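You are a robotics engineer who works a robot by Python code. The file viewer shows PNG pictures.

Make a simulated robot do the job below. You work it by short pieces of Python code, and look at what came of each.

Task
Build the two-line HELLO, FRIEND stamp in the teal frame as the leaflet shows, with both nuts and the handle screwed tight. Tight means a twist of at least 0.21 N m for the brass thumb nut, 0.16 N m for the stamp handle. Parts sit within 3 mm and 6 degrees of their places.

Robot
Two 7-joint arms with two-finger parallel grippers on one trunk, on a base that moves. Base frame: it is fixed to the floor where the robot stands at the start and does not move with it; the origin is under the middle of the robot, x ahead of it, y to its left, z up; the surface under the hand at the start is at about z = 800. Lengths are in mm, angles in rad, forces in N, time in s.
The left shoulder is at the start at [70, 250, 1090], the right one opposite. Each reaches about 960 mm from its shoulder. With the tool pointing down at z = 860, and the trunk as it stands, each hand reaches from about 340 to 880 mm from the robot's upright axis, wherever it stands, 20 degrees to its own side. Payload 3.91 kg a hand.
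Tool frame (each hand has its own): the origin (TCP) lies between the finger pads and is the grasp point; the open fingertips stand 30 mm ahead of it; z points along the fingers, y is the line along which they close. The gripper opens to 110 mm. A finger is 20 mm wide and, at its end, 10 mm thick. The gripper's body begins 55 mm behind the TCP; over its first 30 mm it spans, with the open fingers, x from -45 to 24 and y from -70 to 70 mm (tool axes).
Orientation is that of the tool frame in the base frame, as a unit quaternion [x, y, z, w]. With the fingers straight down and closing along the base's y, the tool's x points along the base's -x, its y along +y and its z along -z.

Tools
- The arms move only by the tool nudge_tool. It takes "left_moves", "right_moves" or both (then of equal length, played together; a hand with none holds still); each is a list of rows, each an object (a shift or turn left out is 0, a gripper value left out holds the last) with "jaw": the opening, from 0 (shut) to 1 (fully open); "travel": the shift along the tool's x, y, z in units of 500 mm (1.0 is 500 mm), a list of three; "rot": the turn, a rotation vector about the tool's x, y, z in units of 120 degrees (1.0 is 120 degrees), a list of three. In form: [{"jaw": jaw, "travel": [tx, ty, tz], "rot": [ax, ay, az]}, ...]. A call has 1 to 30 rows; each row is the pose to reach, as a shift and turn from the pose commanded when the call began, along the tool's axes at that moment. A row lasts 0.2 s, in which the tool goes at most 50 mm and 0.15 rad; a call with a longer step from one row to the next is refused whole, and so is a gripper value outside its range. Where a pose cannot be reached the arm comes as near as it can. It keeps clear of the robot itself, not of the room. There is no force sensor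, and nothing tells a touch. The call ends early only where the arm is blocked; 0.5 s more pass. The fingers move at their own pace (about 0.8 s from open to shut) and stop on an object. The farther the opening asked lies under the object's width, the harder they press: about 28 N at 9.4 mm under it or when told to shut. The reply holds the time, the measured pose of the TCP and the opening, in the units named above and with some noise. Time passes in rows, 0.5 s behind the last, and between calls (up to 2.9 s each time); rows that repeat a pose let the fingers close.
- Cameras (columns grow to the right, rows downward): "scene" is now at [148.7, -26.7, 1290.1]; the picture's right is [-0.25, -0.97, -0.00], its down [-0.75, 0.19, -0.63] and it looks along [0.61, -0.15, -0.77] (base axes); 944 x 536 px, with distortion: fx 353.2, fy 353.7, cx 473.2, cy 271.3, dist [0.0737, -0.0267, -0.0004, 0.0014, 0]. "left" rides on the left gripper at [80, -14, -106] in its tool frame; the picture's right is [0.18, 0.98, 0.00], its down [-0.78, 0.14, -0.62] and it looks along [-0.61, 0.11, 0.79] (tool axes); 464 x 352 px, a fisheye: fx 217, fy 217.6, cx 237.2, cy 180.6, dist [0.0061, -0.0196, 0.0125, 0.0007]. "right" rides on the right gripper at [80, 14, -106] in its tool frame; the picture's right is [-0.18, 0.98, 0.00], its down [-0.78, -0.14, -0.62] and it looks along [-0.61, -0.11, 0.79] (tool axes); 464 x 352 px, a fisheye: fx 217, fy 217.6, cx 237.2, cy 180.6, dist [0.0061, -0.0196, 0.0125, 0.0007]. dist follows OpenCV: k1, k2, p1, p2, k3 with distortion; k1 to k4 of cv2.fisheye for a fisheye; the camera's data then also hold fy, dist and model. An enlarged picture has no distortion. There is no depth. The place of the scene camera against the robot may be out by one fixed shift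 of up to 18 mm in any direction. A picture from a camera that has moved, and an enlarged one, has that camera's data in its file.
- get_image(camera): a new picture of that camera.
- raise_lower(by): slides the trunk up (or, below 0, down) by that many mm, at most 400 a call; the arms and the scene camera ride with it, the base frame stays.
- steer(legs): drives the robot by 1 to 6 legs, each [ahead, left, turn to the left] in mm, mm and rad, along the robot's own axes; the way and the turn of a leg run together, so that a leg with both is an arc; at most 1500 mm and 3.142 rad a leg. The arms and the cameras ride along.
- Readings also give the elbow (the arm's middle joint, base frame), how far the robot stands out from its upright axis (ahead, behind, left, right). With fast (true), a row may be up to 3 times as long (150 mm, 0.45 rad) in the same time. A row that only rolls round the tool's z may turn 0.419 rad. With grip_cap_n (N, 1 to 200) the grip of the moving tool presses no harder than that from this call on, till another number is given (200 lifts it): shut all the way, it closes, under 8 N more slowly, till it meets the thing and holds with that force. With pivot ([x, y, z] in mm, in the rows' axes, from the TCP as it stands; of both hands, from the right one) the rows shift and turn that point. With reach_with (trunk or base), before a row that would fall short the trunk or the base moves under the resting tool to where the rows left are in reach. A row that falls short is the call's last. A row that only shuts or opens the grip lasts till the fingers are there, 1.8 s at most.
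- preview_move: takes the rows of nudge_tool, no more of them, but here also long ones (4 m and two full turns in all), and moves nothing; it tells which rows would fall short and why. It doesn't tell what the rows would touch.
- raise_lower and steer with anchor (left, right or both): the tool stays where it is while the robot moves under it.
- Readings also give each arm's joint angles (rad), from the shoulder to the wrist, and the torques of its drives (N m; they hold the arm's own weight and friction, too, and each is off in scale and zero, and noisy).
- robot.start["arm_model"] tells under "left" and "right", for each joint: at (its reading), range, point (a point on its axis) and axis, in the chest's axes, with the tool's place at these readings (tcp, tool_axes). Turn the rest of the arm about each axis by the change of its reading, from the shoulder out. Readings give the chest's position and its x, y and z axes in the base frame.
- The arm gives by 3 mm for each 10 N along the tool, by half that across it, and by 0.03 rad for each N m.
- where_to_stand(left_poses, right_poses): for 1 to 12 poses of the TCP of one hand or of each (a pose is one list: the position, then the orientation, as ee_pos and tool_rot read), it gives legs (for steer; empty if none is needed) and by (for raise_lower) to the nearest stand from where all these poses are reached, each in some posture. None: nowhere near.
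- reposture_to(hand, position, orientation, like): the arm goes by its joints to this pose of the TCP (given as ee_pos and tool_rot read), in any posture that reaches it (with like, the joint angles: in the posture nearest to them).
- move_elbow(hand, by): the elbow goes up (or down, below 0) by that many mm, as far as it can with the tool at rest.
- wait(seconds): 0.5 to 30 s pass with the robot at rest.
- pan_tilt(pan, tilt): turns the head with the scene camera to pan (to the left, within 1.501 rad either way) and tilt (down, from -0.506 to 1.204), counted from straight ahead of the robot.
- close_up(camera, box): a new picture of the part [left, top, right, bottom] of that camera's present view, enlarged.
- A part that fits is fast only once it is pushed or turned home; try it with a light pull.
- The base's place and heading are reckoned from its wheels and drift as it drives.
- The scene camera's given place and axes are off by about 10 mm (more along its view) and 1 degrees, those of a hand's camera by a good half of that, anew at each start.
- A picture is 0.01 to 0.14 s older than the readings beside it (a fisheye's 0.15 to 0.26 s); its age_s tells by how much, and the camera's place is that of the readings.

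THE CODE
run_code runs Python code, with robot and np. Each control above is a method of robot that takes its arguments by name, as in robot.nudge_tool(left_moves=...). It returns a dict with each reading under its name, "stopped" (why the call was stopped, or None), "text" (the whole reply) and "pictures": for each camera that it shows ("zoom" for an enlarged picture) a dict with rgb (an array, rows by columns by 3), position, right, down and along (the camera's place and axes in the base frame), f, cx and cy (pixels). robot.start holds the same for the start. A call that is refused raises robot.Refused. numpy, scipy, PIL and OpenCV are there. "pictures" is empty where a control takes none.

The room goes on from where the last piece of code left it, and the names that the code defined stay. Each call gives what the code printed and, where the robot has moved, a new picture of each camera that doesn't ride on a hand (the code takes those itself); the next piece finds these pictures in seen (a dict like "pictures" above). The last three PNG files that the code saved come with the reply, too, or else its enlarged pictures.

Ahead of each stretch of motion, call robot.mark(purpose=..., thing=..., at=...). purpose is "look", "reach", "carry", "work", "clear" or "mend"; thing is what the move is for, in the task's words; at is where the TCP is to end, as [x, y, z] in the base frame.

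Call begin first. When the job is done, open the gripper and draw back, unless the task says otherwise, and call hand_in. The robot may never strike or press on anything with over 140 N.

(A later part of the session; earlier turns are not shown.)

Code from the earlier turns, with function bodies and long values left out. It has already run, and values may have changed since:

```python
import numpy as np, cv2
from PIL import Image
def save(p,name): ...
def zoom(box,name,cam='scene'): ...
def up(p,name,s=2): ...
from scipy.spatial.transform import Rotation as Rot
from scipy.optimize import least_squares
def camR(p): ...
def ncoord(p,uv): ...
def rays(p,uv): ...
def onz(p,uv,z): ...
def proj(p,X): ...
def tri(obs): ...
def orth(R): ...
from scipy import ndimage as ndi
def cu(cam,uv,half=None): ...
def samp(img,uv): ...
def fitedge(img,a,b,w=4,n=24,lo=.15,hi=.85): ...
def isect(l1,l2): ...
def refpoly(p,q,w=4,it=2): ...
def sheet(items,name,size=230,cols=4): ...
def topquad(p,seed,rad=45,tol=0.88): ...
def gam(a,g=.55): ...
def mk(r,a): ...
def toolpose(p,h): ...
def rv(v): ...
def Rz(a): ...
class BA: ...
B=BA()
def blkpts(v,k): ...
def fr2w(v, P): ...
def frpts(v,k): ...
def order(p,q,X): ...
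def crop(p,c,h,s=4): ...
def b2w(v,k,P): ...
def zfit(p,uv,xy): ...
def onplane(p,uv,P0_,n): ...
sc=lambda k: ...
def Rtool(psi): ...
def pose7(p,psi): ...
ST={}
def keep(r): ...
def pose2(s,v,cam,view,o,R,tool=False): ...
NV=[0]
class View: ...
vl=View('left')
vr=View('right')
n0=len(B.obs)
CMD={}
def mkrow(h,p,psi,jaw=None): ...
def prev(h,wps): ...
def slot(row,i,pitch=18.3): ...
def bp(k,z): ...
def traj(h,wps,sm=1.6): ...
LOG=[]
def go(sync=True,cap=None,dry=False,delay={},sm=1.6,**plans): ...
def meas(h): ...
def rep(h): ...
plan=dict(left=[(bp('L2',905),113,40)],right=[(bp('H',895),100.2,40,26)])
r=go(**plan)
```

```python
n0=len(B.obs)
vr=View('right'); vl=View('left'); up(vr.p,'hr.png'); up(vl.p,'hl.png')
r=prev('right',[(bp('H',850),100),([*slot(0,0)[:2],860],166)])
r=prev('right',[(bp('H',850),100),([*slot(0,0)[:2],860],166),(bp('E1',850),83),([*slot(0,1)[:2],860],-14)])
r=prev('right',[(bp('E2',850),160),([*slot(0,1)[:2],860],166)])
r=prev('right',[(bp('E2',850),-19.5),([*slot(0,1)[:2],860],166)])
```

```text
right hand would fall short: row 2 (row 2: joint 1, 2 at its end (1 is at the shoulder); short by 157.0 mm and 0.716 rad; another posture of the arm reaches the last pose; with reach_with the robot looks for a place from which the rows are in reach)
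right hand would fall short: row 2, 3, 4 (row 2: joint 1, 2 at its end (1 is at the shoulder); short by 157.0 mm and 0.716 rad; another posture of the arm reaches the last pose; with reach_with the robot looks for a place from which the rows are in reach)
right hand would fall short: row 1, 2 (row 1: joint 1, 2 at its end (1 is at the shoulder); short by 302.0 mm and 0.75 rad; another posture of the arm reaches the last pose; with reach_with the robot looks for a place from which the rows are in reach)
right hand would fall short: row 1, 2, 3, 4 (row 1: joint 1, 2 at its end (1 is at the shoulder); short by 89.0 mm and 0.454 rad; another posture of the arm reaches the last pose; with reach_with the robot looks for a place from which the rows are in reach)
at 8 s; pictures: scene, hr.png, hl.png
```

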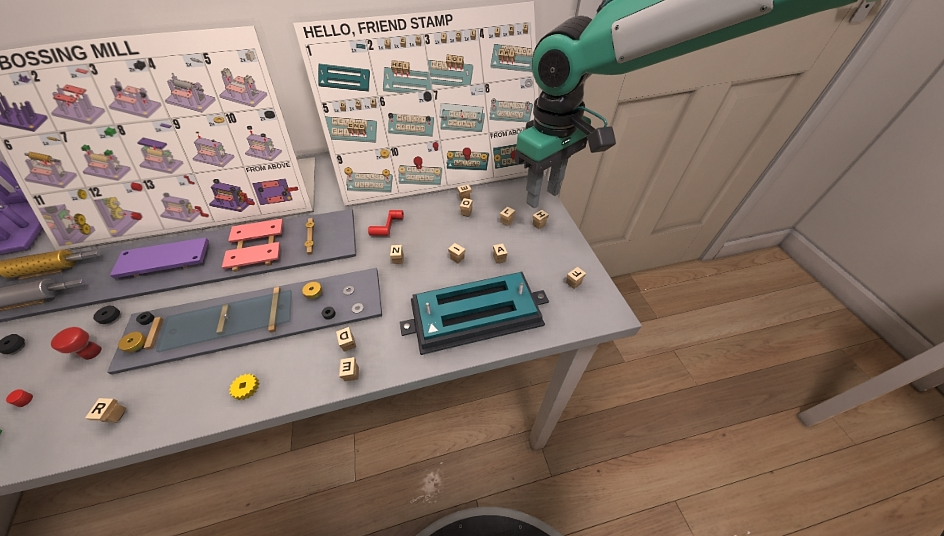

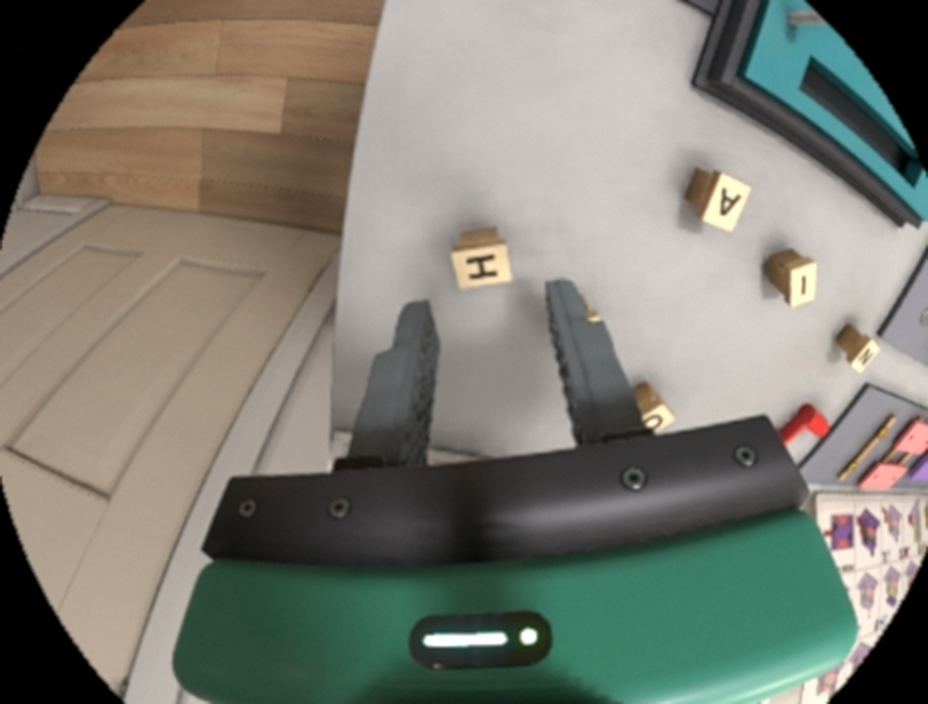

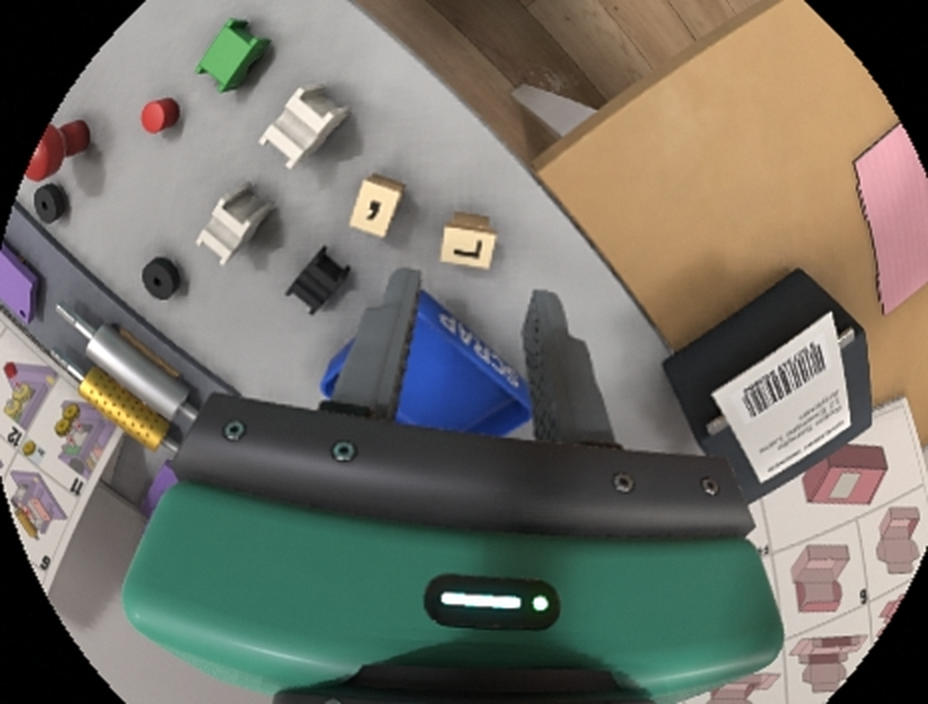

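```python
AM=robot.start['arm_model']
def chest(): return np.array(ST['chest position']),orth(np.array(ST['chest axes']).T)
def fk(h,q,allp=False):
    m=AM[h]; R=np.eye(3); t=np.zeros(3); pts=[]
    for i in range(7):
        a=np.array(m['axis'][i]); a/=np.linalg.norm(a); p=np.array(m['point'][i]); pts.append(R@p+t)
        Ri=rv(a*(q[i]-m['at'][i])); t=t+R@(p-Ri@p); R=R@Ri
    c,C=chest(); P=c+C@(R@np.array(m['tcp'])+t); RR=C@R@orth(np.array(m['tool_axes']).T)
    return (P,RR,np.array([c+C@x for x in pts])) if allp else (P,RR)
def ik(h,p,psi,q0,elz=None):
    rg=np.array(AM[h]['range'])
    def f(q):
        P,R,pts=fk(h,q,True); e=np.r_[P-p,300*Rot.from_matrix(R@Rtool(psi).T).as_rotvec(),.3*(q-q0)]
        return np.r_[e,.3*(pts[3][2]-elz)] if elz else e
    s=least_squares(f,np.clip(q0,rg[:,0]+.01,rg[:,1]-.01),bounds=(rg[:,0],rg[:,1])); return s.x,np.linalg.norm(s.fun[:6])
for h in('left','right'): print(fk(h,ST[h+'_joint angles'])[0],ST[h+'_ee_pos'])
tg=[*slot(0,0)[:2],960]
sols=[]
for q0 in([1.8,.5,1.3,1.9,1.4,1.6,0],[1.8,.5,1.3,1.9,-1.7,-1.6,0],[1.8,.5,-1.8,1.9,1.4,1.6,0],[1.8,.5,-1.3,1.9,1.4,-1.6,0],[1.8,.5,1.3,1.9,1.4,-1.6,0],[1.8,.5,1.3,1.9,-1.4,1.6,0],[1.8,.5,1.3,1.9,1.4,-1.6,2],[1.8,.5,1.3,1.9,-1.4,1.6,2],[1.8,.5,1.3,1.9,-1.4,1.6,-2]):
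    q,e=ik('right',np.array(tg),166,np.array(q0,float),1170); print(q,round(e,1),fk('right',q,True)[2][3]); sols.append(q)
```

```text
[526.651 360.304 909.664] [528.1, 359.5, 909.0]
[ 493.442 -599.001  899.498] [494.4, -601.5, 896.3]
[ 2.31  -0.401  2.566  1.687  0.998  1.364  0.803] 235.2 [ 273.637 -383.283 1326.45 ]
[ 2.402 -0.401  2.566  2.294 -1.615 -1.119  3.002] 267.4 [ 251.189 -377.589 1351.804]
[ 1.799  0.476 -1.662  1.952  1.766 -1.506 -0.111] 0.0 [ 264.895 -703.039 1170.008]
[ 1.799  0.476 -1.662  1.952  1.766 -1.506 -0.111] 0.0 [ 264.898 -703.04  1169.998]
[ 1.799  0.476 -1.662  1.952  1.766 -1.506 -0.111] 0.0 [ 264.899 -703.041 1169.989]
[ 2.31  -0.401  2.566  1.687  0.998  1.364  0.803] 235.2 [ 273.637 -383.283 1326.45 ]
[ 1.799  0.476 -1.662  1.952  1.766 -1.506 -0.111] 0.0 [ 264.899 -703.041 1169.988]
[ 1.821  0.477 -1.689  1.942 -1.356  1.485  3.002] 5.1 [ 262.991 -702.902 1177.205]
[ 2.31  -0.401  2.566  1.687  0.997  1.364  0.803] 235.2 [ 273.638 -383.283 1326.449]
at 8 s; pictures: none, as the robot has not moved
```

```python
n0=len(B.obs)
for k in ['H','A','I','N']: vr.block(k)
for k in ['L2','C']: vl.block(k)
B.solve(len(B.obs)-n0); B.show(['cam_left','cam_right','blk','b_H','b_L2','b_C',vr.id,vl.id])
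sheet(vr.it+vl.it,'q.png',cols=6,size=155)
def fingpts(v,sg,op): return np.array([[x*v['pad'][0],sg*(op/2+v['pad'][1]),30] for x in(1,-1)])
ims=[];F1={}
for h,vv in(('right',vr),('left',vl)):
    for sg in(-1,1):
        X=fingpts(B.v,sg,40); p=cu(h,proj(B.cal(vv.p,h,tool=True),X).mean(0),24); F1[h,sg]=p; u=proj(B.cal(p,h,tool=True),X); print(h,sg,u.ravel())
        im=gam(p['rgb']).copy()
        for x in u: cv2.drawMarker(im,(int(round(x[0])),int(round(x[1]))),(255,0,0),cv2.MARKER_CROSS,7,1)
        ims.append(im)
Image.fromarray(np.vstack([np.hstack(ims[:2]),np.hstack(ims[2:])])).save('fing.png')
```

```text
rH:14.6 rA:0.4 rI:0.4 rN:2.9 lL2:0.6 lC:0.3
cam_left [  1.819   0.402  -3.289  -7.49  -11.658  -4.044] +- [0.265 0.332 1.092 1.678 1.266 1.062]
cam_right [-4.338 -2.519  1.207  1.889 -8.334 -4.422] +- [0.249 0.305 1.089 1.59  1.214 1.011]
blk [ 17.719  23.685 827.642] +- [0.038 0.041 1.078]
b_H [ 493.86  -602.617  100.132] +- [0.719 0.349 0.259]
b_L2 [528.881 354.644 112.672] +- [0.725 0.619 0.263]
b_C [ 534.846  307.327 -170.707] +- [0.72  0.578 0.235]
v4r [ 0.621  0.833 -0.233 -0.069 -0.598  0.551] +- [0.348 0.342 0.345 1.156 1.381 1.025]
v5l [-0.008  0.021 -1.116  0.112  0.198 -0.049] +- [0.463 0.468 0.393 1.474 1.482 1.422]
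right -1 [211.957 143.082 262.954 323.473]
right 1 [213.22  145.572 230.314 337.049]
left -1 [245.375 143.678 224.811 331.508]
left 1 [255.739 144.229 202.56  322.025]
at 8 s; pictures: q.png, fing.png
```

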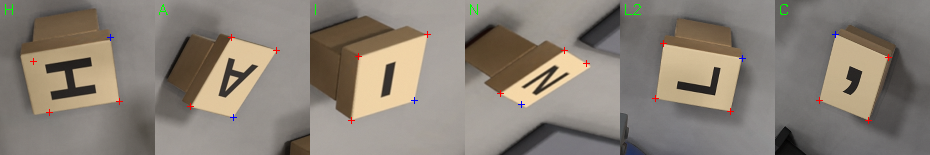

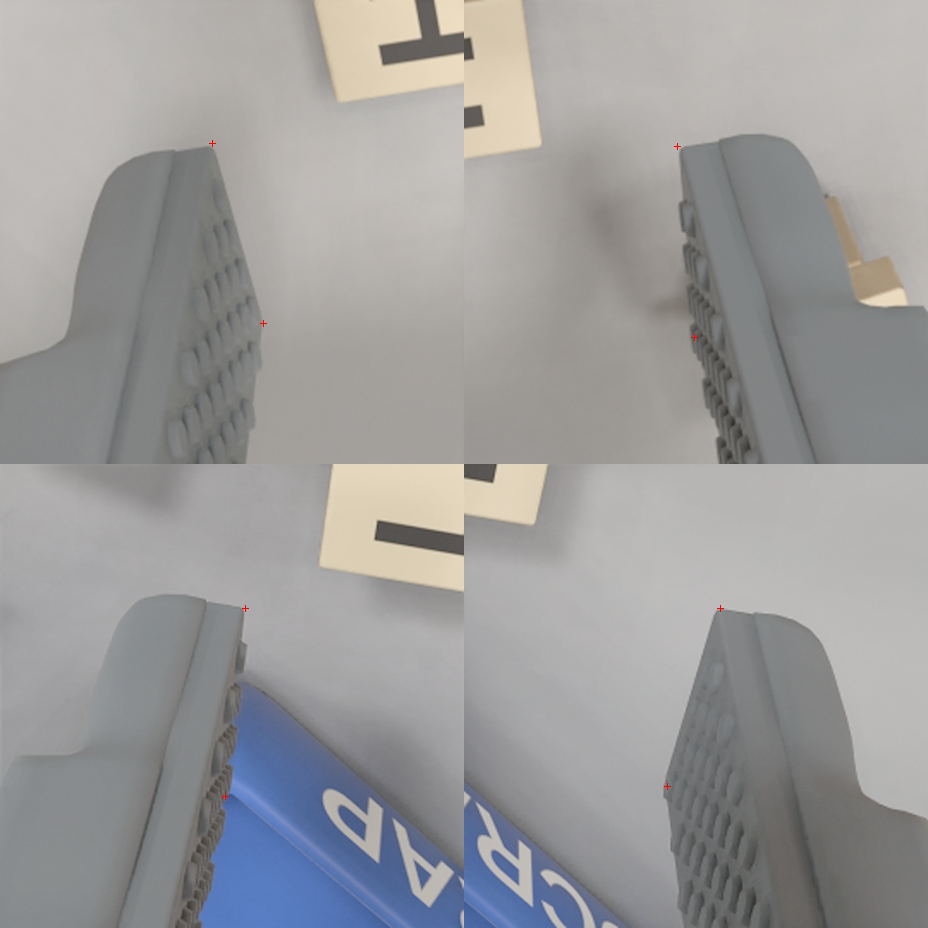

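```python
B.obs=[o for o in B.obs if not(o['view']==vr.id and o['tag'] in('rH','rN'))]
for (h,sg),uv in {('right',-1):(212.5,146),('right',1):(216,147),('left',-1):(245,144.5),('left',1):(254,145)}.items():
    B.see(h,None,F1[h,sg],[uv],lambda v,sg=sg:fingpts(v,sg,40)[:1],1.,h[0]+'fing',tool=True)
def block(s,k,wmm=1.8,add=True,fn=None):
    fn=fn or (lambda v,k=k:blkpts(v,k))
    X=fn(B.v); p=s.zoom(X,1.8); u=proj(s.c(p),X); sc_=min(np.linalg.norm(u[0]-u[1]),np.linalg.norm(u[1]-u[2]))/18
    q=refpoly(p,u,max(4,wmm*sc_),3); d=q-u; sh=np.abs(d-d.mean(0)).max()/sc_
    s.it.append((k,p,q))
    if sh>1.2: print('odd shape',k,round(sh,2)); return
    if add: B.see(s.cam,s.id,p,q,fn,.4 if s.cam=='scene' else .6,s.cam[0]+k)
    return p,q
View.block=block
vr.it=[]; vr.block('H'); vr.block('N'); B.solve(10); B.show(['cam_left','cam_right','blk','pad','fdim','frame','b_H','b_L2','b_C',vr.id,vl.id]); vr.sheet('q.png',2,300)
def tool(s):
    t,R=toolpose(s.p,s.cam); e=B.v[s.id]; return t+e[:3],rv(e[3:]/1000)@R
View.tool=tool
for vv in(vr,vl):
    t,R=vv.tool(); print(t,toolpose(vv.p,vv.cam)[0],meas(vv.cam)[0],CMD[vv.cam],Rot.from_matrix(R@Rtool(CMD[vv.cam]['psi']).T).as_rotvec()*1000)
```

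```text
rA:0.4 rI:0.2 lL2:0.6 lC:0.3 rfing:0.8 rfing:0.9 lfing:0.2 lfing:0.7 rH:0.2 rN:0.4
cam_left [  1.883   0.427  -3.461  -7.454 -11.773  -4.025] +- [0.227 0.294 0.576 1.669 1.248 1.039]
cam_right [-4.363 -2.54   1.131  2.166 -8.648 -4.375] +- [0.207 0.268 0.561 1.552 1.157 0.97 ]
blk [ 17.719  23.691 827.709] +- [0.037 0.039 0.612]
pad [9.861 0.752] +- [0.091 0.131]
fdim [167.826  76.19  110.49   18.798  38.895] +- [0.303 0.267 0.147 0.117 0.121]
frame [ 381.046 -404.145  828.088  -14.145] +- [0.422 0.31  0.626 0.059]
b_H [ 493.778 -602.72   100.129] +- [0.489 0.337 0.185]
b_L2 [528.82  354.655 112.668] +- [0.579 0.55  0.263]
b_C [ 534.782  307.323 -170.71 ] +- [0.569 0.514 0.235]
v4r [ 0.623  0.969 -0.269 -0.565 -0.271  0.314] +- [0.344 0.329 0.326 1.101 1.356 0.984]
v5l [ 0.007  0.034 -1.136  0.129  0.194 -0.048] +- [0.46  0.467 0.392 1.474 1.482 1.422]
[ 494.567 -599.91   896.23 ] [ 493.945 -600.879  896.499] [ 494.4 -601.5  896.3] {'p': array([ 494.965, -601.909,  895.   ]), 'psi': np.float64(100.2), 'jaw': np.float64(40.0)} [1.682 8.41  0.18 ]
[527.159 357.63  908.502] [527.152 357.596 909.638] [528.1 359.5 909. ] {'p': array([528.933, 357.654, 905.   ]), 'psi': np.float64(113.0), 'jaw': np.float64(40.0)} [ 2.246  3.963 -2.269]
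at 8 s; pictures: q.png
```

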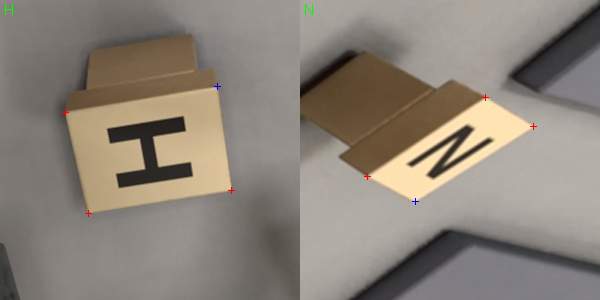

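```python
def states(h,segs,sm=1.6):
    sv=dict(CMD[h]); out=[]
    for sg in segs:
        c=CMD[h]; cur=np.r_[c['p'],c['psi'],c['jaw']]
        if isinstance(sg,tuple) and sg[0]=='jaw': cur[4]=sg[1]; out.append(cur)
        elif isinstance(sg,tuple) and sg[0]=='hold': out+= [cur.copy() for _ in range(sg[1])]
        elif isinstance(sg,tuple) and sg[0]=='rows': out+=[np.array(x,float) for x in sg[1]]
        else:
            f,d=traj(h,sg,sm); n=int(np.ceil(d-.35)); 
            out+=[f(i*min(1.0,d/n)) for i in range(1,n)]+[f(d+1)]
            if n<d: out[-n:]=[f(i*d/n) for i in range(1,n+1)] if d/n<1.04 else out[-n:]
        s=out[-1]; CMD[h]=dict(p=s[:3].copy(),psi=s[3],jaw=s[4])
    CMD[h]=sv; return out
def run(cap=None,dry=False,sm=1.6,quiet=False,**plans):
    SS={h:states(h,sg,sm) for h,sg in plans.items()}; n=max(len(s) for s in SS.values())
    for h in SS: SS[h]+= [SS[h][-1]]*(n-len(SS[h]))
    for a in range(0,n,30):
        kw={}
        for h in SS:
            lj=CMD[h]['jaw']; rows=[]
            for s in SS[h][a:a+30]:
                rows.append(mkrow(h,s[:3],s[3],s[4] if abs(s[4]-lj)>1e-6 else None)); lj=s[4]
            kw[h+'_moves']=rows
        if dry: print(n,'rows',robot.preview_move(**kw)['text']); return
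        if cap: kw['grip_cap_n']=cap
        r=keep(robot.nudge_tool(**kw)); LOG.append(r)
        for h in SS:
            s=SS[h][min(a+30,n)-1]; CMD[h]=dict(p=s[:3].copy(),psi=s[3],jaw=s[4])
        if r['stopped'] or 'short' in r['text']: print('!!',r['text']); raise RuntimeError('stopped')
    if not quiet:
        for h in SS: rep(h)
    return r
def sync(vv):
    t,R=vv.tool(); h=vv.cam; tip=t+R@[0,0,30]; y=R[:,1]; psi=np.degrees(np.arctan2(y[1],y[0])); psi+=360*round((CMD[h]['psi']-psi)/360)
    print('sync',h,(tip+[0,0,30]-CMD[h]['p']).round(2),round(psi-CMD[h]['psi'],2),'tilt',(R[:2,2]*1000).round(1)); CMD[h]['p']=tip+[0,0,30]; CMD[h]['psi']=psi
def vinit(s,cam):
    NV[0]+=1; s.cam=cam; s.id='v%d%s'%(NV[0],cam[0]); s.p=robot.get_image(camera=cam)['pictures'][cam]; B.add(s.id,np.zeros(6),[.7]*3+[2.]*3); s.it=[]
View.__init__=vinit
def grasp_pose(h,k,off=2.,depth=5.5):
    x,y,a=B.v['b_'+k]; psi=a+180*round((CMD[h]['psi']-a)/180)
    return np.array([x,y,B.v['blk'][2]-depth+30])+Rtool(psi)[:,0]*off,psi
sync(vr); g,psi=grasp_pose('right','H',0.5); print(g,psi)
robot.mark(purpose='reach',thing='letter H',at=list(g))
r=run(right=[[(g+[0,0,15],psi,36,25),(g,psi,36,12)],('hold',1),('jaw',0)])
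v=View('right'); p=cu('right',(243,160),45); save(p,'held.png')
```

```text
sync right [-0.65  2.05  1.23] 0.01 tilt [-8.4  1.7]
[ 493.285 -602.807  852.209] 100.12899259066111
right t 9.2 pos [ 492.3 -603.5  852.2] err [-1.  -0.7 -0. ] rot err mrad [-4.  2.  1.] open 22.8 q [-1.07, 2.552, 0.688, 1.653, 2.002, -1.002, 0.326]
at 9 s; pictures: scene, held.png
```

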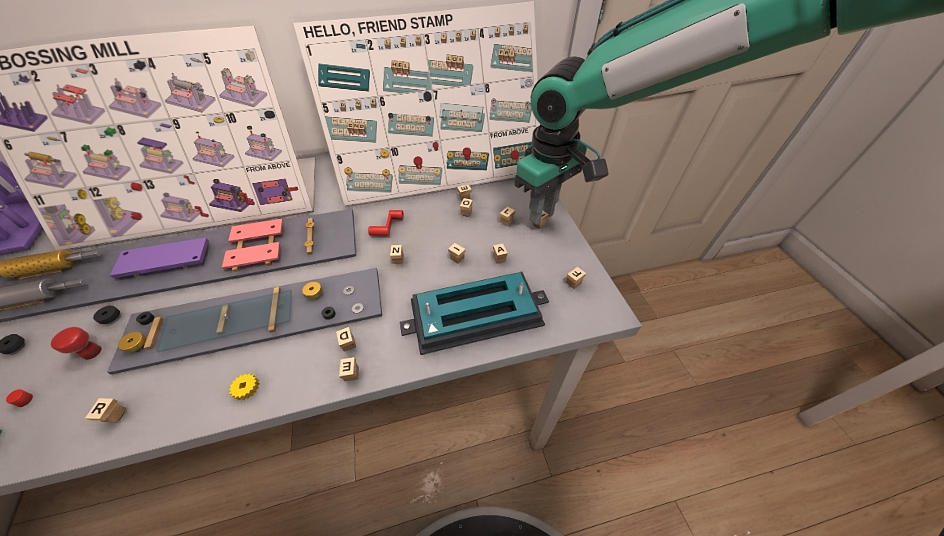

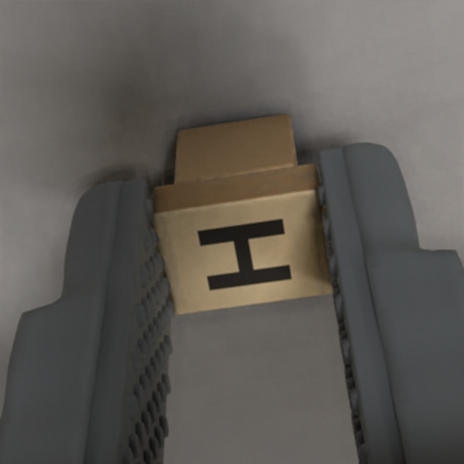

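```python
def edgepts(img,u0,u1,w,n=14,lo=.12,hi=.88,pol=0):
    d=(u1-u0)/np.linalg.norm(u1-u0); nr=np.array([-d[1],d[0]]); ts=np.linspace(lo,hi,n); s=np.arange(-w,w+.01,.25)
    base=u0+ts[:,None]*(u1-u0); v=sum(samp(img,base[:,None]+s[None,:,None]*nr+k*d) for k in(-2,-1,0,1,2))/5
    g=np.linalg.norm(np.gradient(v,axis=1),axis=2); g=ndi.gaussian_filter1d(g,2,axis=1); out=[]
    for b,row in zip(base,g):
        k=(row*np.exp(-.5*(s/w/.9)**2)).argmax(); m=(abs(np.arange(len(s))-k)<=7); ww=np.clip(row-0.5*row[k],0,None)*m
        out.append(b+nr*(ww*s).sum()/max(ww.sum(),1e-9))
    return np.array(out)
def edgefit(p,model,x0,sig,ws=(8,5,3),draw=None,spx=.7):
    img=ndi.gaussian_filter(p['rgb'].astype(float),(.7,.7,0)); x=np.array(x0,float); x0=x.copy(); sig=np.array(sig,float)
    for w in ws:
        E=[proj(p,np.array(e)) for e in model(x)]; PT=[edgepts(img,e[0],e[1],w) for e in E]
        def f(x):
            o=[]
            for e,pt in zip(model(x),PT):
                u=proj(p,np.array(e)); d=(u[1]-u[0])/np.linalg.norm(u[1]-u[0]); o.append((pt-u[0])@[-d[1],d[0]]/spx)
            r=np.concatenate(o); r=np.sign(r)*np.sqrt(np.log1p(r**2))*.6
            return np.r_[r,(x-x0)/sig]
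        s=least_squares(f,x,x_scale=sig); x=s.x
    res=[round(float(np.median(a))*spx/.6,1) for a in s.fun[:-len(x)].reshape(len(E),-1)]
    if draw:
        k=2; im=cv2.resize(gam(p['rgb'],.7),None,fx=k,fy=k,interpolation=cv2.INTER_CUBIC)
        for e,pt in zip(model(x),PT):
            u=(proj(p,np.array(e))+.5)*k-.5; cv2.line(im,tuple((u[0]*16).astype(int)),tuple((u[1]*16).astype(int)),(255,0,0),1,cv2.LINE_AA,4)
            for a in (pt+.5)*k-.5: cv2.circle(im,tuple((a*16).astype(int)),20,(0,255,0),-1,cv2.LINE_AA,4)
        Image.fromarray(im).save(draw)
    return x,res
BD=dict(hw=8.86,hl=11.85,hh=7.2,sw=8.8,sl=8.7,sh=24.3)
def heldedges(x,D=None):
    D=D or BD; hw,hl,hh,sw,sl,sh=[D[k] for k in('hw','hl','hh','sw','sl','sh')]
    E=[[(hw,-hl+1,0),(hw,hl-1,0)],[(-hw,-hl+1,0),(-hw,hl-1,0)],[(hw,-hl+1,hh),(hw,-sl,hh)],[(hw,sl,hh),(hw,hl-1,hh)],[(sw,-sl,hh+1),(sw,-sl,sh)],[(sw,sl,hh+1),(sw,sl,sh)],[(sw,-sl,sh),(sw,sl,sh)]]
    R=rv(np.array(x[3:6])/1000); return [np.array(e)@R.T+x[:3] for e in E]
def held(h,z0=24.5,x0=-2,draw='held.png',sz=.4):
    full=robot.get_image(camera=h)['pictures'][h]; u=proj(B.cal(full,h,tool=True),np.array([x0,0,30.])); p=B.cal(cu(h,u,30),h,tool=True)
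    x,res=edgefit(p,heldedges,[x0,0,z0,0,0,0],[1.5,.4,sz,15,25,15],(12,6,3),draw); print('held',x.round(2),res); return x,p
hx,p=held('right',24.5,-.5)
def m2(x): return heldedges(np.r_[x[:6]],dict(BD,hw=x[6],hh=x[7],sl=x[8],sh=x[9]))
print(edgefit(p,m2,np.r_[hx,8.86,7.2,8.7,24.3],[1,.4,.4,10,3,10,.5,1,1,2],(5,3),'held.png'))
```

```text
held [-1.48  0.38 24.08  5.   -6.89 11.7 ] [0.6, 0.0, -0.3, -0.3, -1.1, 0.3, 0.2]
(array([-1.503,  0.211, 24.064,  4.842, -7.004, 11.234,  8.821,  7.386,  8.897, 24.33 ]), [0.0, 0.0, -0.1, 0.0, 0.0, 0.0, -0.0])
at 9 s; pictures: held.png
```

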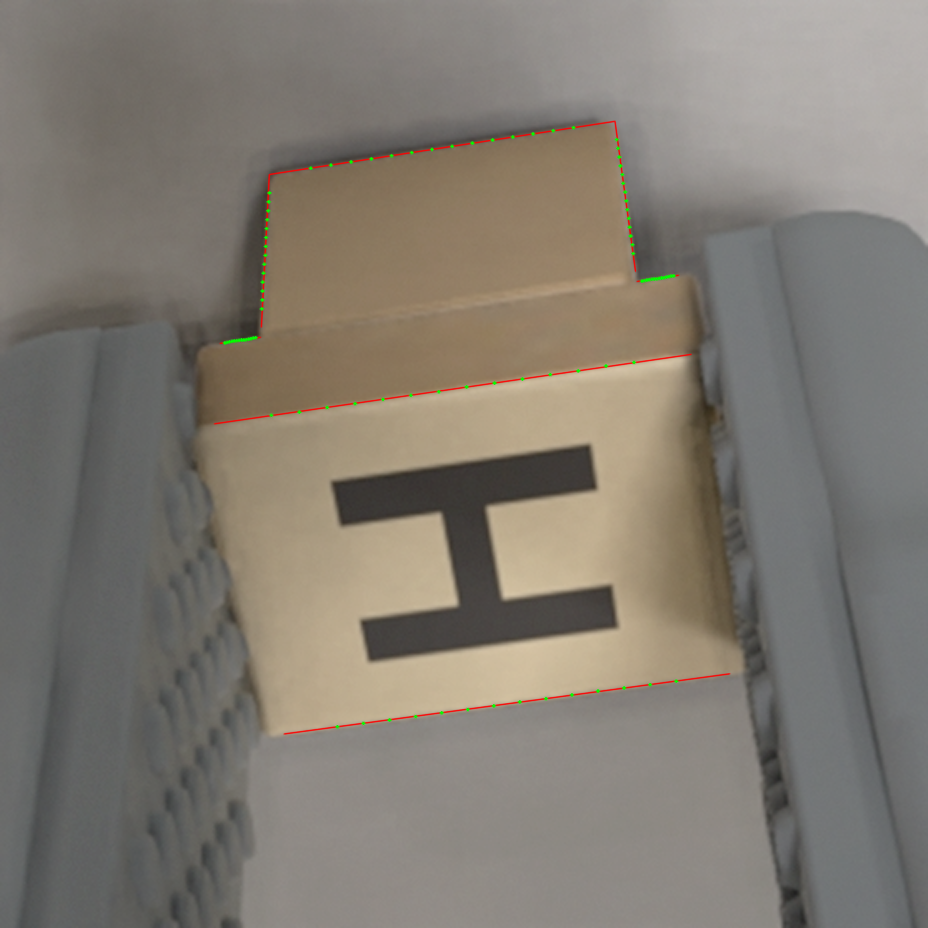

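```python
BD.update(hw=8.84,hh=7.4,sl=8.9)
def r2b(x,y,z): return np.array([*(Rz(-.246)@[x,y,0])[:2]+[-50,-201],z])
def b2r(P): P=np.atleast_2d(P); return (P-[-50,-201,0])@Rz(-.246)
def jpath(h,qa,qb):
    P=np.array([fk(h,qa+(qb-qa)*t)[0] for t in np.linspace(0,1,41)]); d=P[-1]-P[0]; t=np.clip((P-P[0])@d/(d@d+1e-9),0,1)
    return np.linalg.norm(P-P[0]-t[:,None]*d,axis=1).max(),P[:,2].min(),np.linalg.norm(np.diff(P,axis=0),axis=1).sum(),P
qc=np.array(ST['right_joint angles'])
for a in[(626,-263,980),(520,-330,980),(450,-380,980),(400,-420,980)]:
    qa,e=ik('right',r2b(*a),100,qc)
    for b in[(488,-52,980),(460,-250,980),(400,-420,980)]:
        for ez in(1150,1230):
            qb,e2=ik('right',r2b(*b),166,np.array([1.8,.5,-1.66,1.95,1.77,-1.5,-.1]),ez); dv,zm,ln,P=jpath('right',qa,qb)
            print(a,b,ez,qa.round(1),qb.round(1),round(dv),round(zm),round(ln),b2r(P[20])[0].round())
```

```text
(626, -263, 980) (488, -52, 980) 1150 [-0.9  2.5  0.8  1.6  2.1 -1.2  0.2] [ 1.7  0.5 -1.5  2.   1.7 -1.6 -0.1] 329 892 948 [ 484. -493.  911.]
(626, -263, 980) (488, -52, 980) 1230 [-0.9  2.5  0.8  1.6  2.1 -1.2  0.2] [ 2.   0.5 -1.8  2.   1.9 -1.4 -0.2] 325 903 942 [ 502. -471.  913.]
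(626, -263, 980) (460, -250, 980) 1150 [-0.9  2.5  0.8  1.6  2.1 -1.2  0.2] [ 1.9  1.  -1.7  2.2  1.8 -1.6 -0.4] 308 934 742 [ 436. -531.  972.]
(626, -263, 980) (460, -250, 980) 1230 [-0.9  2.5  0.8  1.6  2.1 -1.2  0.2] [ 2.2  1.  -2.1  2.2  1.9 -1.4 -0.5] 317 926 779 [ 445. -518.  952.]
(626, -263, 980) (400, -420, 980) 1150 [-0.9  2.5  0.8  1.6  2.1 -1.2  0.2] [ 2.8  1.5 -2.6  2.2  1.8 -1.7 -0.9] 222 935 817 [ 353. -609.  998.]
(626, -263, 980) (400, -420, 980) 1230 [-0.9  2.5  0.8  1.6  2.1 -1.2  0.2] [ 2.7  1.4 -2.6  2.2  1.8 -1.6 -0.9] 220 933 809 [ 363. -601.  990.]
(520, -330, 980) (488, -52, 980) 1150 [-0.7  2.2  0.6  2.   2.  -1.2  0.3] [ 1.7  0.5 -1.5  2.   1.7 -1.6 -0.1] 158 903 641 [ 478. -392.  906.]
(520, -330, 980) (488, -52, 980) 1230 [-0.7  2.2  0.6  2.   2.  -1.2  0.3] [ 2.   0.5 -1.8  2.   1.9 -1.4 -0.2] 150 913 623 [ 492. -363.  914.]
(520, -330, 980) (460, -250, 980) 1150 [-0.7  2.2  0.6  2.   2.  -1.2  0.3] [ 1.9  1.  -1.7  2.2  1.8 -1.6 -0.4] 170 935 446 [ 429. -443.  947.]
(520, -330, 980) (460, -250, 980) 1230 [-0.7  2.2  0.6  2.   2.  -1.2  0.3] [ 2.2  1.  -2.1  2.2  1.9 -1.4 -0.5] 167 929 466 [ 440. -417.  935.]
(520, -330, 980) (400, -420, 980) 1150 [-0.7  2.2  0.6  2.   2.  -1.2  0.3] [ 2.8  1.5 -2.6  2.2  1.8 -1.7 -0.9] 117 942 451 [ 373. -517.  966.]
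(520, -330, 980) (400, -420, 980) 1230 [-0.7  2.2  0.6  2.   2.  -1.2  0.3] [ 2.7  1.4 -2.6  2.2  1.8 -1.6 -0.9] 116 939 449 [ 381. -507.  960.]
(450, -380, 980) (488, -52, 980) 1150 [-0.5  1.9  0.6  2.1  1.9 -1.4  0.3] [ 1.7  0.5 -1.5  2.   1.7 -1.6 -0.1] 72 909 489 [ 470. -329.  909.]
(450, -380, 980) (488, -52, 980) 1230 [-0.5  1.9  0.6  2.1  1.9 -1.4  0.3] [ 2.   0.5 -1.8  2.   1.9 -1.4 -0.2] 63 918 472 [ 479. -294.  920.]
(450, -380, 980) (460, -250, 980) 1150 [-0.5  1.9  0.6  2.1  1.9 -1.4  0.3] [ 1.9  1.  -1.7  2.2  1.8 -1.6 -0.4] 65 936 283 [ 425. -388.  938.]
(450, -380, 980) (460, -250, 980) 1230 [-0.5  1.9  0.6  2.1  1.9 -1.4  0.3] [ 2.2  1.  -2.1  2.2  1.9 -1.4 -0.5] 59 932 303 [ 435. -353.  932.]
(450, -380, 980) (400, -420, 980) 1150 [-0.5  1.9  0.6  2.1  1.9 -1.4  0.3] [ 2.8  1.5 -2.6  2.2  1.8 -1.7 -0.9] 54 951 217 [ 386. -458.  958.]
(450, -380, 980) (400, -420, 980) 1230 [-0.5  1.9  0.6  2.1  1.9 -1.4  0.3] [ 2.7  1.4 -2.6  2.2  1.8 -1.6 -0.9] 55 948 222 [ 393. -447.  953.]
(400, -420, 980) (488, -52, 980) 1150 [-0.   2.2 -0.1  2.2  2.1 -1.1  0.1] [ 1.7  0.5 -1.5  2.   1.7 -1.6 -0.1] 79 907 472 [ 453. -327.  907.]
(400, -420, 980) (488, -52, 980) 1230 [-0.   2.2 -0.1  2.2  2.1 -1.1  0.1] [ 2.   0.5 -1.8  2.   1.9 -1.4 -0.2] 72 915 463 [ 462. -301.  916.]
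(400, -420, 980) (460, -250, 980) 1150 [-0.   2.2 -0.1  2.2  2.1 -1.1  0.1] [ 1.9  1.  -1.7  2.2  1.8 -1.6 -0.4] 54 927 289 [ 398. -393.  929.]
(400, -420, 980) (460, -250, 980) 1230 [-0.   2.2 -0.1  2.2  2.1 -1.1  0.1] [ 2.2  1.  -2.1  2.2  1.9 -1.4 -0.5] 60 921 312 [ 408. -364.  921.]
(400, -420, 980) (400, -420, 980) 1150 [-0.   2.2 -0.1  2.2  2.1 -1.1  0.1] [ 2.8  1.5 -2.6  2.2  1.8 -1.7 -0.9] 93 926 269 [ 350. -458.  931.]
(400, -420, 980) (400, -420, 980) 1230 [-0.   2.2 -0.1  2.2  2.1 -1.1  0.1] [ 2.7  1.4 -2.6  2.2  1.8 -1.6 -0.9] 87 924 274 [ 357. -449.  928.]
at 9 s; pictures: none, as the robot has not moved
```

```python
robot.mark(purpose='carry',thing='letter H',at=[*slot(0,0)[:2],859])
g=CMD['right']['p']; a=r2b(490,-345,1000)
r=run(right=[[(g+[0,0,40],None,None,30),(a,130,None,47)]])
tg=np.array([*slot(0,0)[:2],970]); qb,e=ik('right',tg,166,np.array([1.8,.5,-1.66,1.95,1.77,-1.5,-.1]),1200)
print(jpath('right',np.array(ST['right_joint angles']),qb)[:3])
P7=pose7(tg,165.9)
try:
    r=keep(robot.reposture_to(hand='right',position=P7[:3],orientation=P7[3:],like=[float(x) for x in qb])); print(r['text'])
    CMD['right']=dict(p=tg,psi=165.9,jaw=0.); rep('right')
except robot.Refused as e: print('refused',e)
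```

```text
right t 11.1 pos [ 338.3 -657.  1000.7] err [-2.9 -2.1  0.7] rot err mrad [-0.  6.  4.] open 22.8 q [-0.595, 2.124, 0.654, 2.033, 1.974, -1.363, -0.197]
(np.float64(115.18141347347444), np.float64(918.1503074099144), np.float64(566.0866615007078))
refused it found no way there; nothing moved
at 11 s; pictures: scene
```

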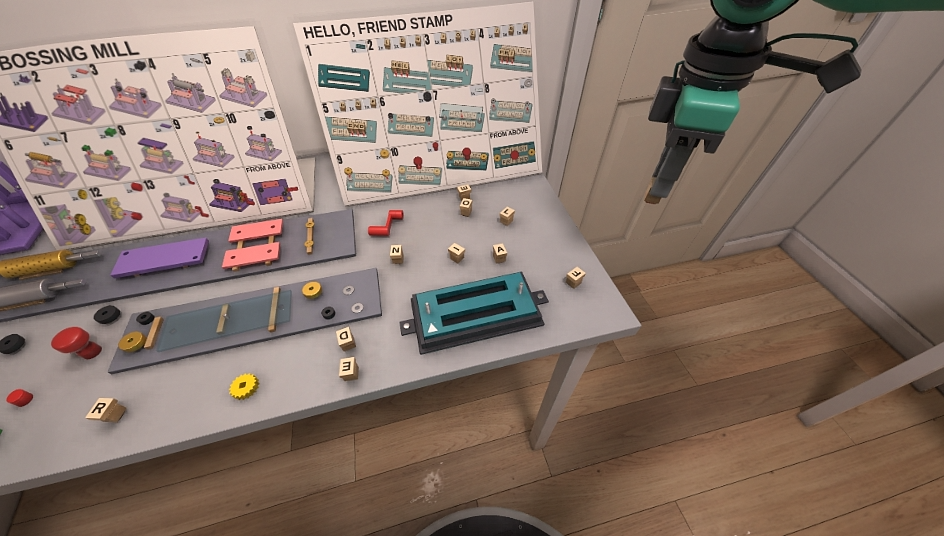

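```python
qa=np.array(ST['right_joint angles']); C=[]
for b in[(488,-52,950),(488,-52,930),(480,-130,950),(470,-200,960),(460,-250,970)]:
    for ez in(1150,1200,1250):
        qb,e2=ik('right',r2b(*b),165.9,np.array([1.8,.5,-1.66,1.95,1.77,-1.5,-.1]),ez); dv,zm,ln,P=jpath('right',qa,qb)
        Pr=b2r(P); over=Pr[:,1]>-210
        print(b,ez,qb.round(1),'dev',round(dv),'sink',round(b[2]-zm),'len',round(ln),'lowest',Pr[P[:,2].argmin()].round(),'lowest over frame',Pr[over,2].min().round() if over.any() else None)
```

```text
(488, -52, 950) 1150 [ 1.7  0.5 -1.6  2.   1.7 -1.5 -0.1] dev 123 sink 48 len 575 lowest [ 488. -307.  902.] lowest over frame 913.0
(488, -52, 950) 1200 [ 1.9  0.5 -1.8  2.   1.8 -1.4 -0.1] dev 116 sink 41 len 561 lowest [ 487. -322.  909.] lowest over frame 921.0
(488, -52, 950) 1250 [ 2.   0.4 -2.   2.   1.9 -1.3 -0.2] dev 110 sink 34 len 560 lowest [ 490. -316.  916.] lowest over frame 926.0
(488, -52, 930) 1150 [ 1.7  0.5 -1.7  2.   1.7 -1.5 -0.1] dev 125 sink 39 len 577 lowest [ 488. -302.  891.] lowest over frame 900.0
(488, -52, 930) 1200 [ 1.9  0.5 -1.9  2.   1.8 -1.3 -0.1] dev 118 sink 31 len 565 lowest [ 491. -296.  899.] lowest over frame 909.0
(488, -52, 930) 1250 [ 2.   0.4 -2.   2.   1.9 -1.2 -0.2] dev 111 sink 23 len 570 lowest [ 490. -308.  907.] lowest over frame 915.0
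(480, -130, 950) 1150 [ 1.8  0.7 -1.7  2.1  1.7 -1.5 -0.2] dev 122 sink 39 len 488 lowest [ 469. -321.  911.] lowest over frame 927.0
(480, -130, 950) 1200 [ 1.9  0.7 -1.9  2.1  1.8 -1.4 -0.2] dev 116 sink 34 len 480 lowest [ 472. -313.  916.] lowest over frame 928.0
(480, -130, 950) 1250 [ 2.1  0.6 -2.   2.1  1.9 -1.3 -0.3] dev 111 sink 30 len 487 lowest [ 473. -319.  920.] lowest over frame 930.0
(470, -200, 960) 1150 [ 1.8  0.9 -1.7  2.1  1.7 -1.6 -0.3] dev 124 sink 35 len 420 lowest [ 452. -342.  925.] lowest over frame 953.0
(470, -200, 960) 1200 [ 2.   0.9 -1.9  2.1  1.8 -1.4 -0.4] dev 120 sink 34 len 419 lowest [ 456. -331.  926.] lowest over frame 945.0
(470, -200, 960) 1250 [ 2.2  0.8 -2.1  2.1  1.9 -1.3 -0.4] dev 115 sink 34 len 433 lowest [ 461. -315.  926.] lowest over frame 938.0
(460, -250, 970) 1150 [ 1.9  1.  -1.7  2.2  1.8 -1.6 -0.4] dev 129 sink 33 len 377 lowest [ 441. -359.  937.] lowest over frame None
(460, -250, 970) 1200 [ 2.1  1.  -2.   2.2  1.8 -1.4 -0.5] dev 125 sink 35 len 383 lowest [ 446. -345.  935.] lowest over frame None
(460, -250, 970) 1250 [ 2.3  0.9 -2.2  2.2  1.9 -1.3 -0.5] dev 120 sink 38 len 403 lowest [ 449. -338.  932.] lowest over frame None
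at 11 s; pictures: none, as the robot has not moved
```

```python
tg=np.array([*slot(0,0)[:2],945]); qb,e=ik('right',tg,165.9,np.array([1.8,.5,-1.66,1.95,1.77,-1.5,-.1]),1220)
P7=pose7(tg,165.9)
try:
    r=keep(robot.reposture_to(hand='right',position=P7[:3],orientation=P7[3:],like=[float(x) for x in qb])); print(r['text'])
    CMD['right']=dict(p=tg,psi=165.9,jaw=0.); rep('right')
    v=View('right'); up(v.p,'hr.png')
except robot.Refused as e: print('refused',e)
```

```text
refused it found no way there; nothing moved
at 11 s; pictures: scene
```

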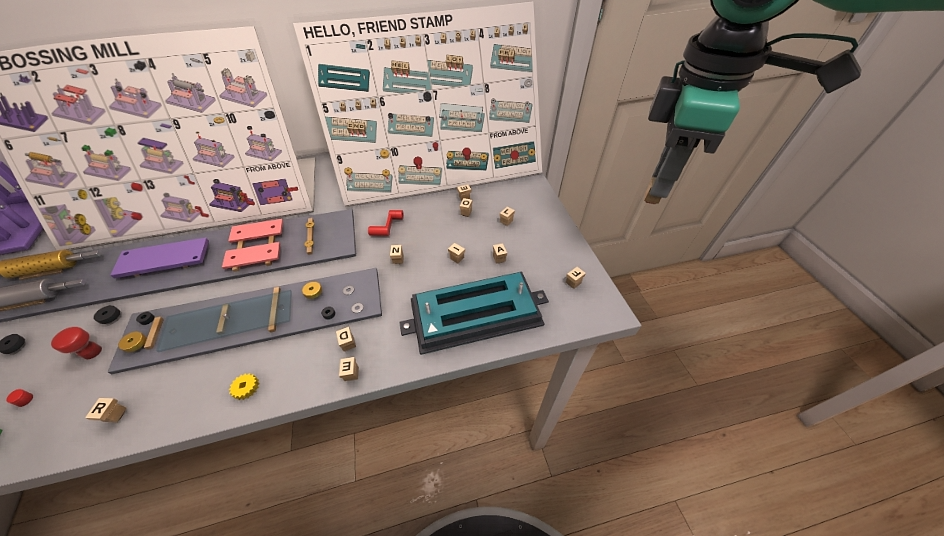

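```python
done=False
for b in[(480,-130,955),(470,-200,960),(460,-250,965),(450,-290,970),(440,-330,975),(430,-370,980)]:
    for ez in(1220,1160):
        tg=r2b(*b); qb,e=ik('right',tg,150,np.array([1.8,.8,-1.7,2.1,1.77,-1.5,-.1]),ez); P7=pose7(tg,150)
        try:
            r=keep(robot.reposture_to(hand='right',position=P7[:3],orientation=P7[3:],like=[float(x) for x in qb])); print(b,ez,qb,r['text'])
            CMD['right']=dict(p=tg,psi=150.,jaw=0.); rep('right'); done=True; break
        except robot.Refused as e: print(b,ez,'refused',e)
    if done: break
```

```text
(480, -130, 955) 1220 refused it found no way there; nothing moved
(480, -130, 955) 1160 refused it found no way there; nothing moved
(470, -200, 960) 1220 refused it found no way there; nothing moved
(470, -200, 960) 1160 refused it found no way there; nothing moved
(460, -250, 965) 1220 refused it found no way there; nothing moved
(460, -250, 965) 1160 refused it found no way there; nothing moved
(450, -290, 970) 1220 refused it found no way there; nothing moved
(450, -290, 970) 1160 refused it found no way there; nothing moved
(440, -330, 975) 1220 refused it found no way there; nothing moved
(440, -330, 975) 1160 refused it found no way there; nothing moved
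(430, -370, 980) 1220 [ 2.653  1.212 -2.566  2.192  1.865 -1.436 -0.507] clock: 18.7
left_ee_pos: [529.8, 357.6, 909.1]
left_tool_rot: [-0.199, 0.98, 0.001, -0.001]
left_opening: 39.5
left_joint angles: [1.606, 1.662, -1.578, 1.634, -1.574, 1.599, -2.525]
left_joint torques: [6.08, -2.22, 7.56, -1.94, -0.04, 0.24, 0.32]
left_elbow: [161.4, 417.4, 1090.1]
right_ee_pos: [277.0, -664.7, 979.1]
right_tool_rot: [-0.5, 0.866, -0.001, 0.0]
right_opening: 22.8
right_joint angles: [2.571, 1.255, -2.456, 2.204, 1.836, -1.485, -0.483]
right_joint torques: [12.1, -13.12, 9.22, -3.62, 0.06, -0.15, 0.02]
right_elbow: [-50.6, -844.6, 1198.2]
trunk travel left (down, up): [-525.0, 415.0]
robot x, y, heading: [-50.0, -201.0, -0.246]
stands out: [489.0, 290.0, 741.0, 708.0]
chest position: [-46.7, -199.8, 1090.1]
chest axes: [[0.9702, -0.2424, -0.0022], [0.2424, 0.9702, -0.0006], [0.0023, 0.0001, 1.0]]
head pan, tilt: [-0.25, 0.881]
right t 18.7 pos [ 277.  -664.7  979.1] err [ 0.1 -0.1 -0.9] rot err mrad [-2. -1.  0.] open 22.8 q [2.571, 1.255, -2.456, 2.204, 1.836, -1.485, -0.483]
at 19 s; pictures: scene
```

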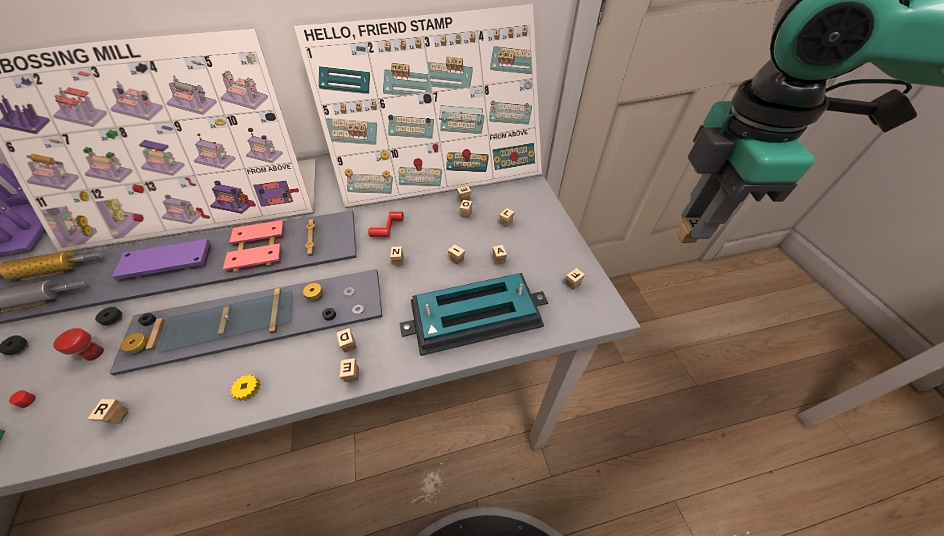

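```python
def W(u,w,h=0): return fr2w(B.v,[u,w,h])[0]
def w2f(P):
    x,y,z,a=B.v['frame']; q=(np.array(P)-[x,y,z])@Rz(np.radians(a)); return np.stack([-q[...,1],q[...,0],q[...,2]],-1)
def psiF(flip=False): return B.v['frame'][3]+(0 if flip else 180)
def tcp_for(u,w,htop,hx,psi):
    "TCP so that the held thing's reference point (hx, tool frame) is at frame coords (u,w,htop)"
    return W(u,w,htop)-Rtool(psi)@np.array(hx[:3])
ROW=lambda r:B.v['fdim'][4]/2*(1 if r==0 else -1)
hx,p=held('right',24.1,-1.5)
psi=psiF()+np.degrees(hx[5]/1000); t=tcp_for(-44.6,ROW(0),33,hx,psi)
prev('right',[(t,psi),(bp('E1',850),83),([*slot(0,1)[:2],860],-14)])
prev('right',[(t,psi),(bp('E2',850),-19.5),([*slot(0,1)[:2],860],166),(bp('D',850),-4),([*slot(0,1)[:2],860],166),(bp('F',850),280),([*slot(0,1)[:2],860],166)])
robot.mark(purpose='carry',thing='letter H',at=list(t-[0,0,25]))
r=run(right=[[(t+[0,0,30],psi,None,47),(t,psi,None,25)]])
v=View('right'); up(v.p,'hr.png')
```

```text
held [-1.7   0.16 24.28 -0.16 -3.28  4.63] [-0.4, -0.0, 0.2, 0.3, 0.1, -0.1, -0.2]
every row is in reach
every row is in reach
right t 21.1 pos [ 411.5 -367.3  886. ] err [1.  0.  0.6] rot err mrad [-3. -2.  1.] open 22.8 q [1.948, 0.401, -2.032, 1.977, 1.785, -1.162, -0.122]
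at 21 s; pictures: scene, held.png, hr.png
```

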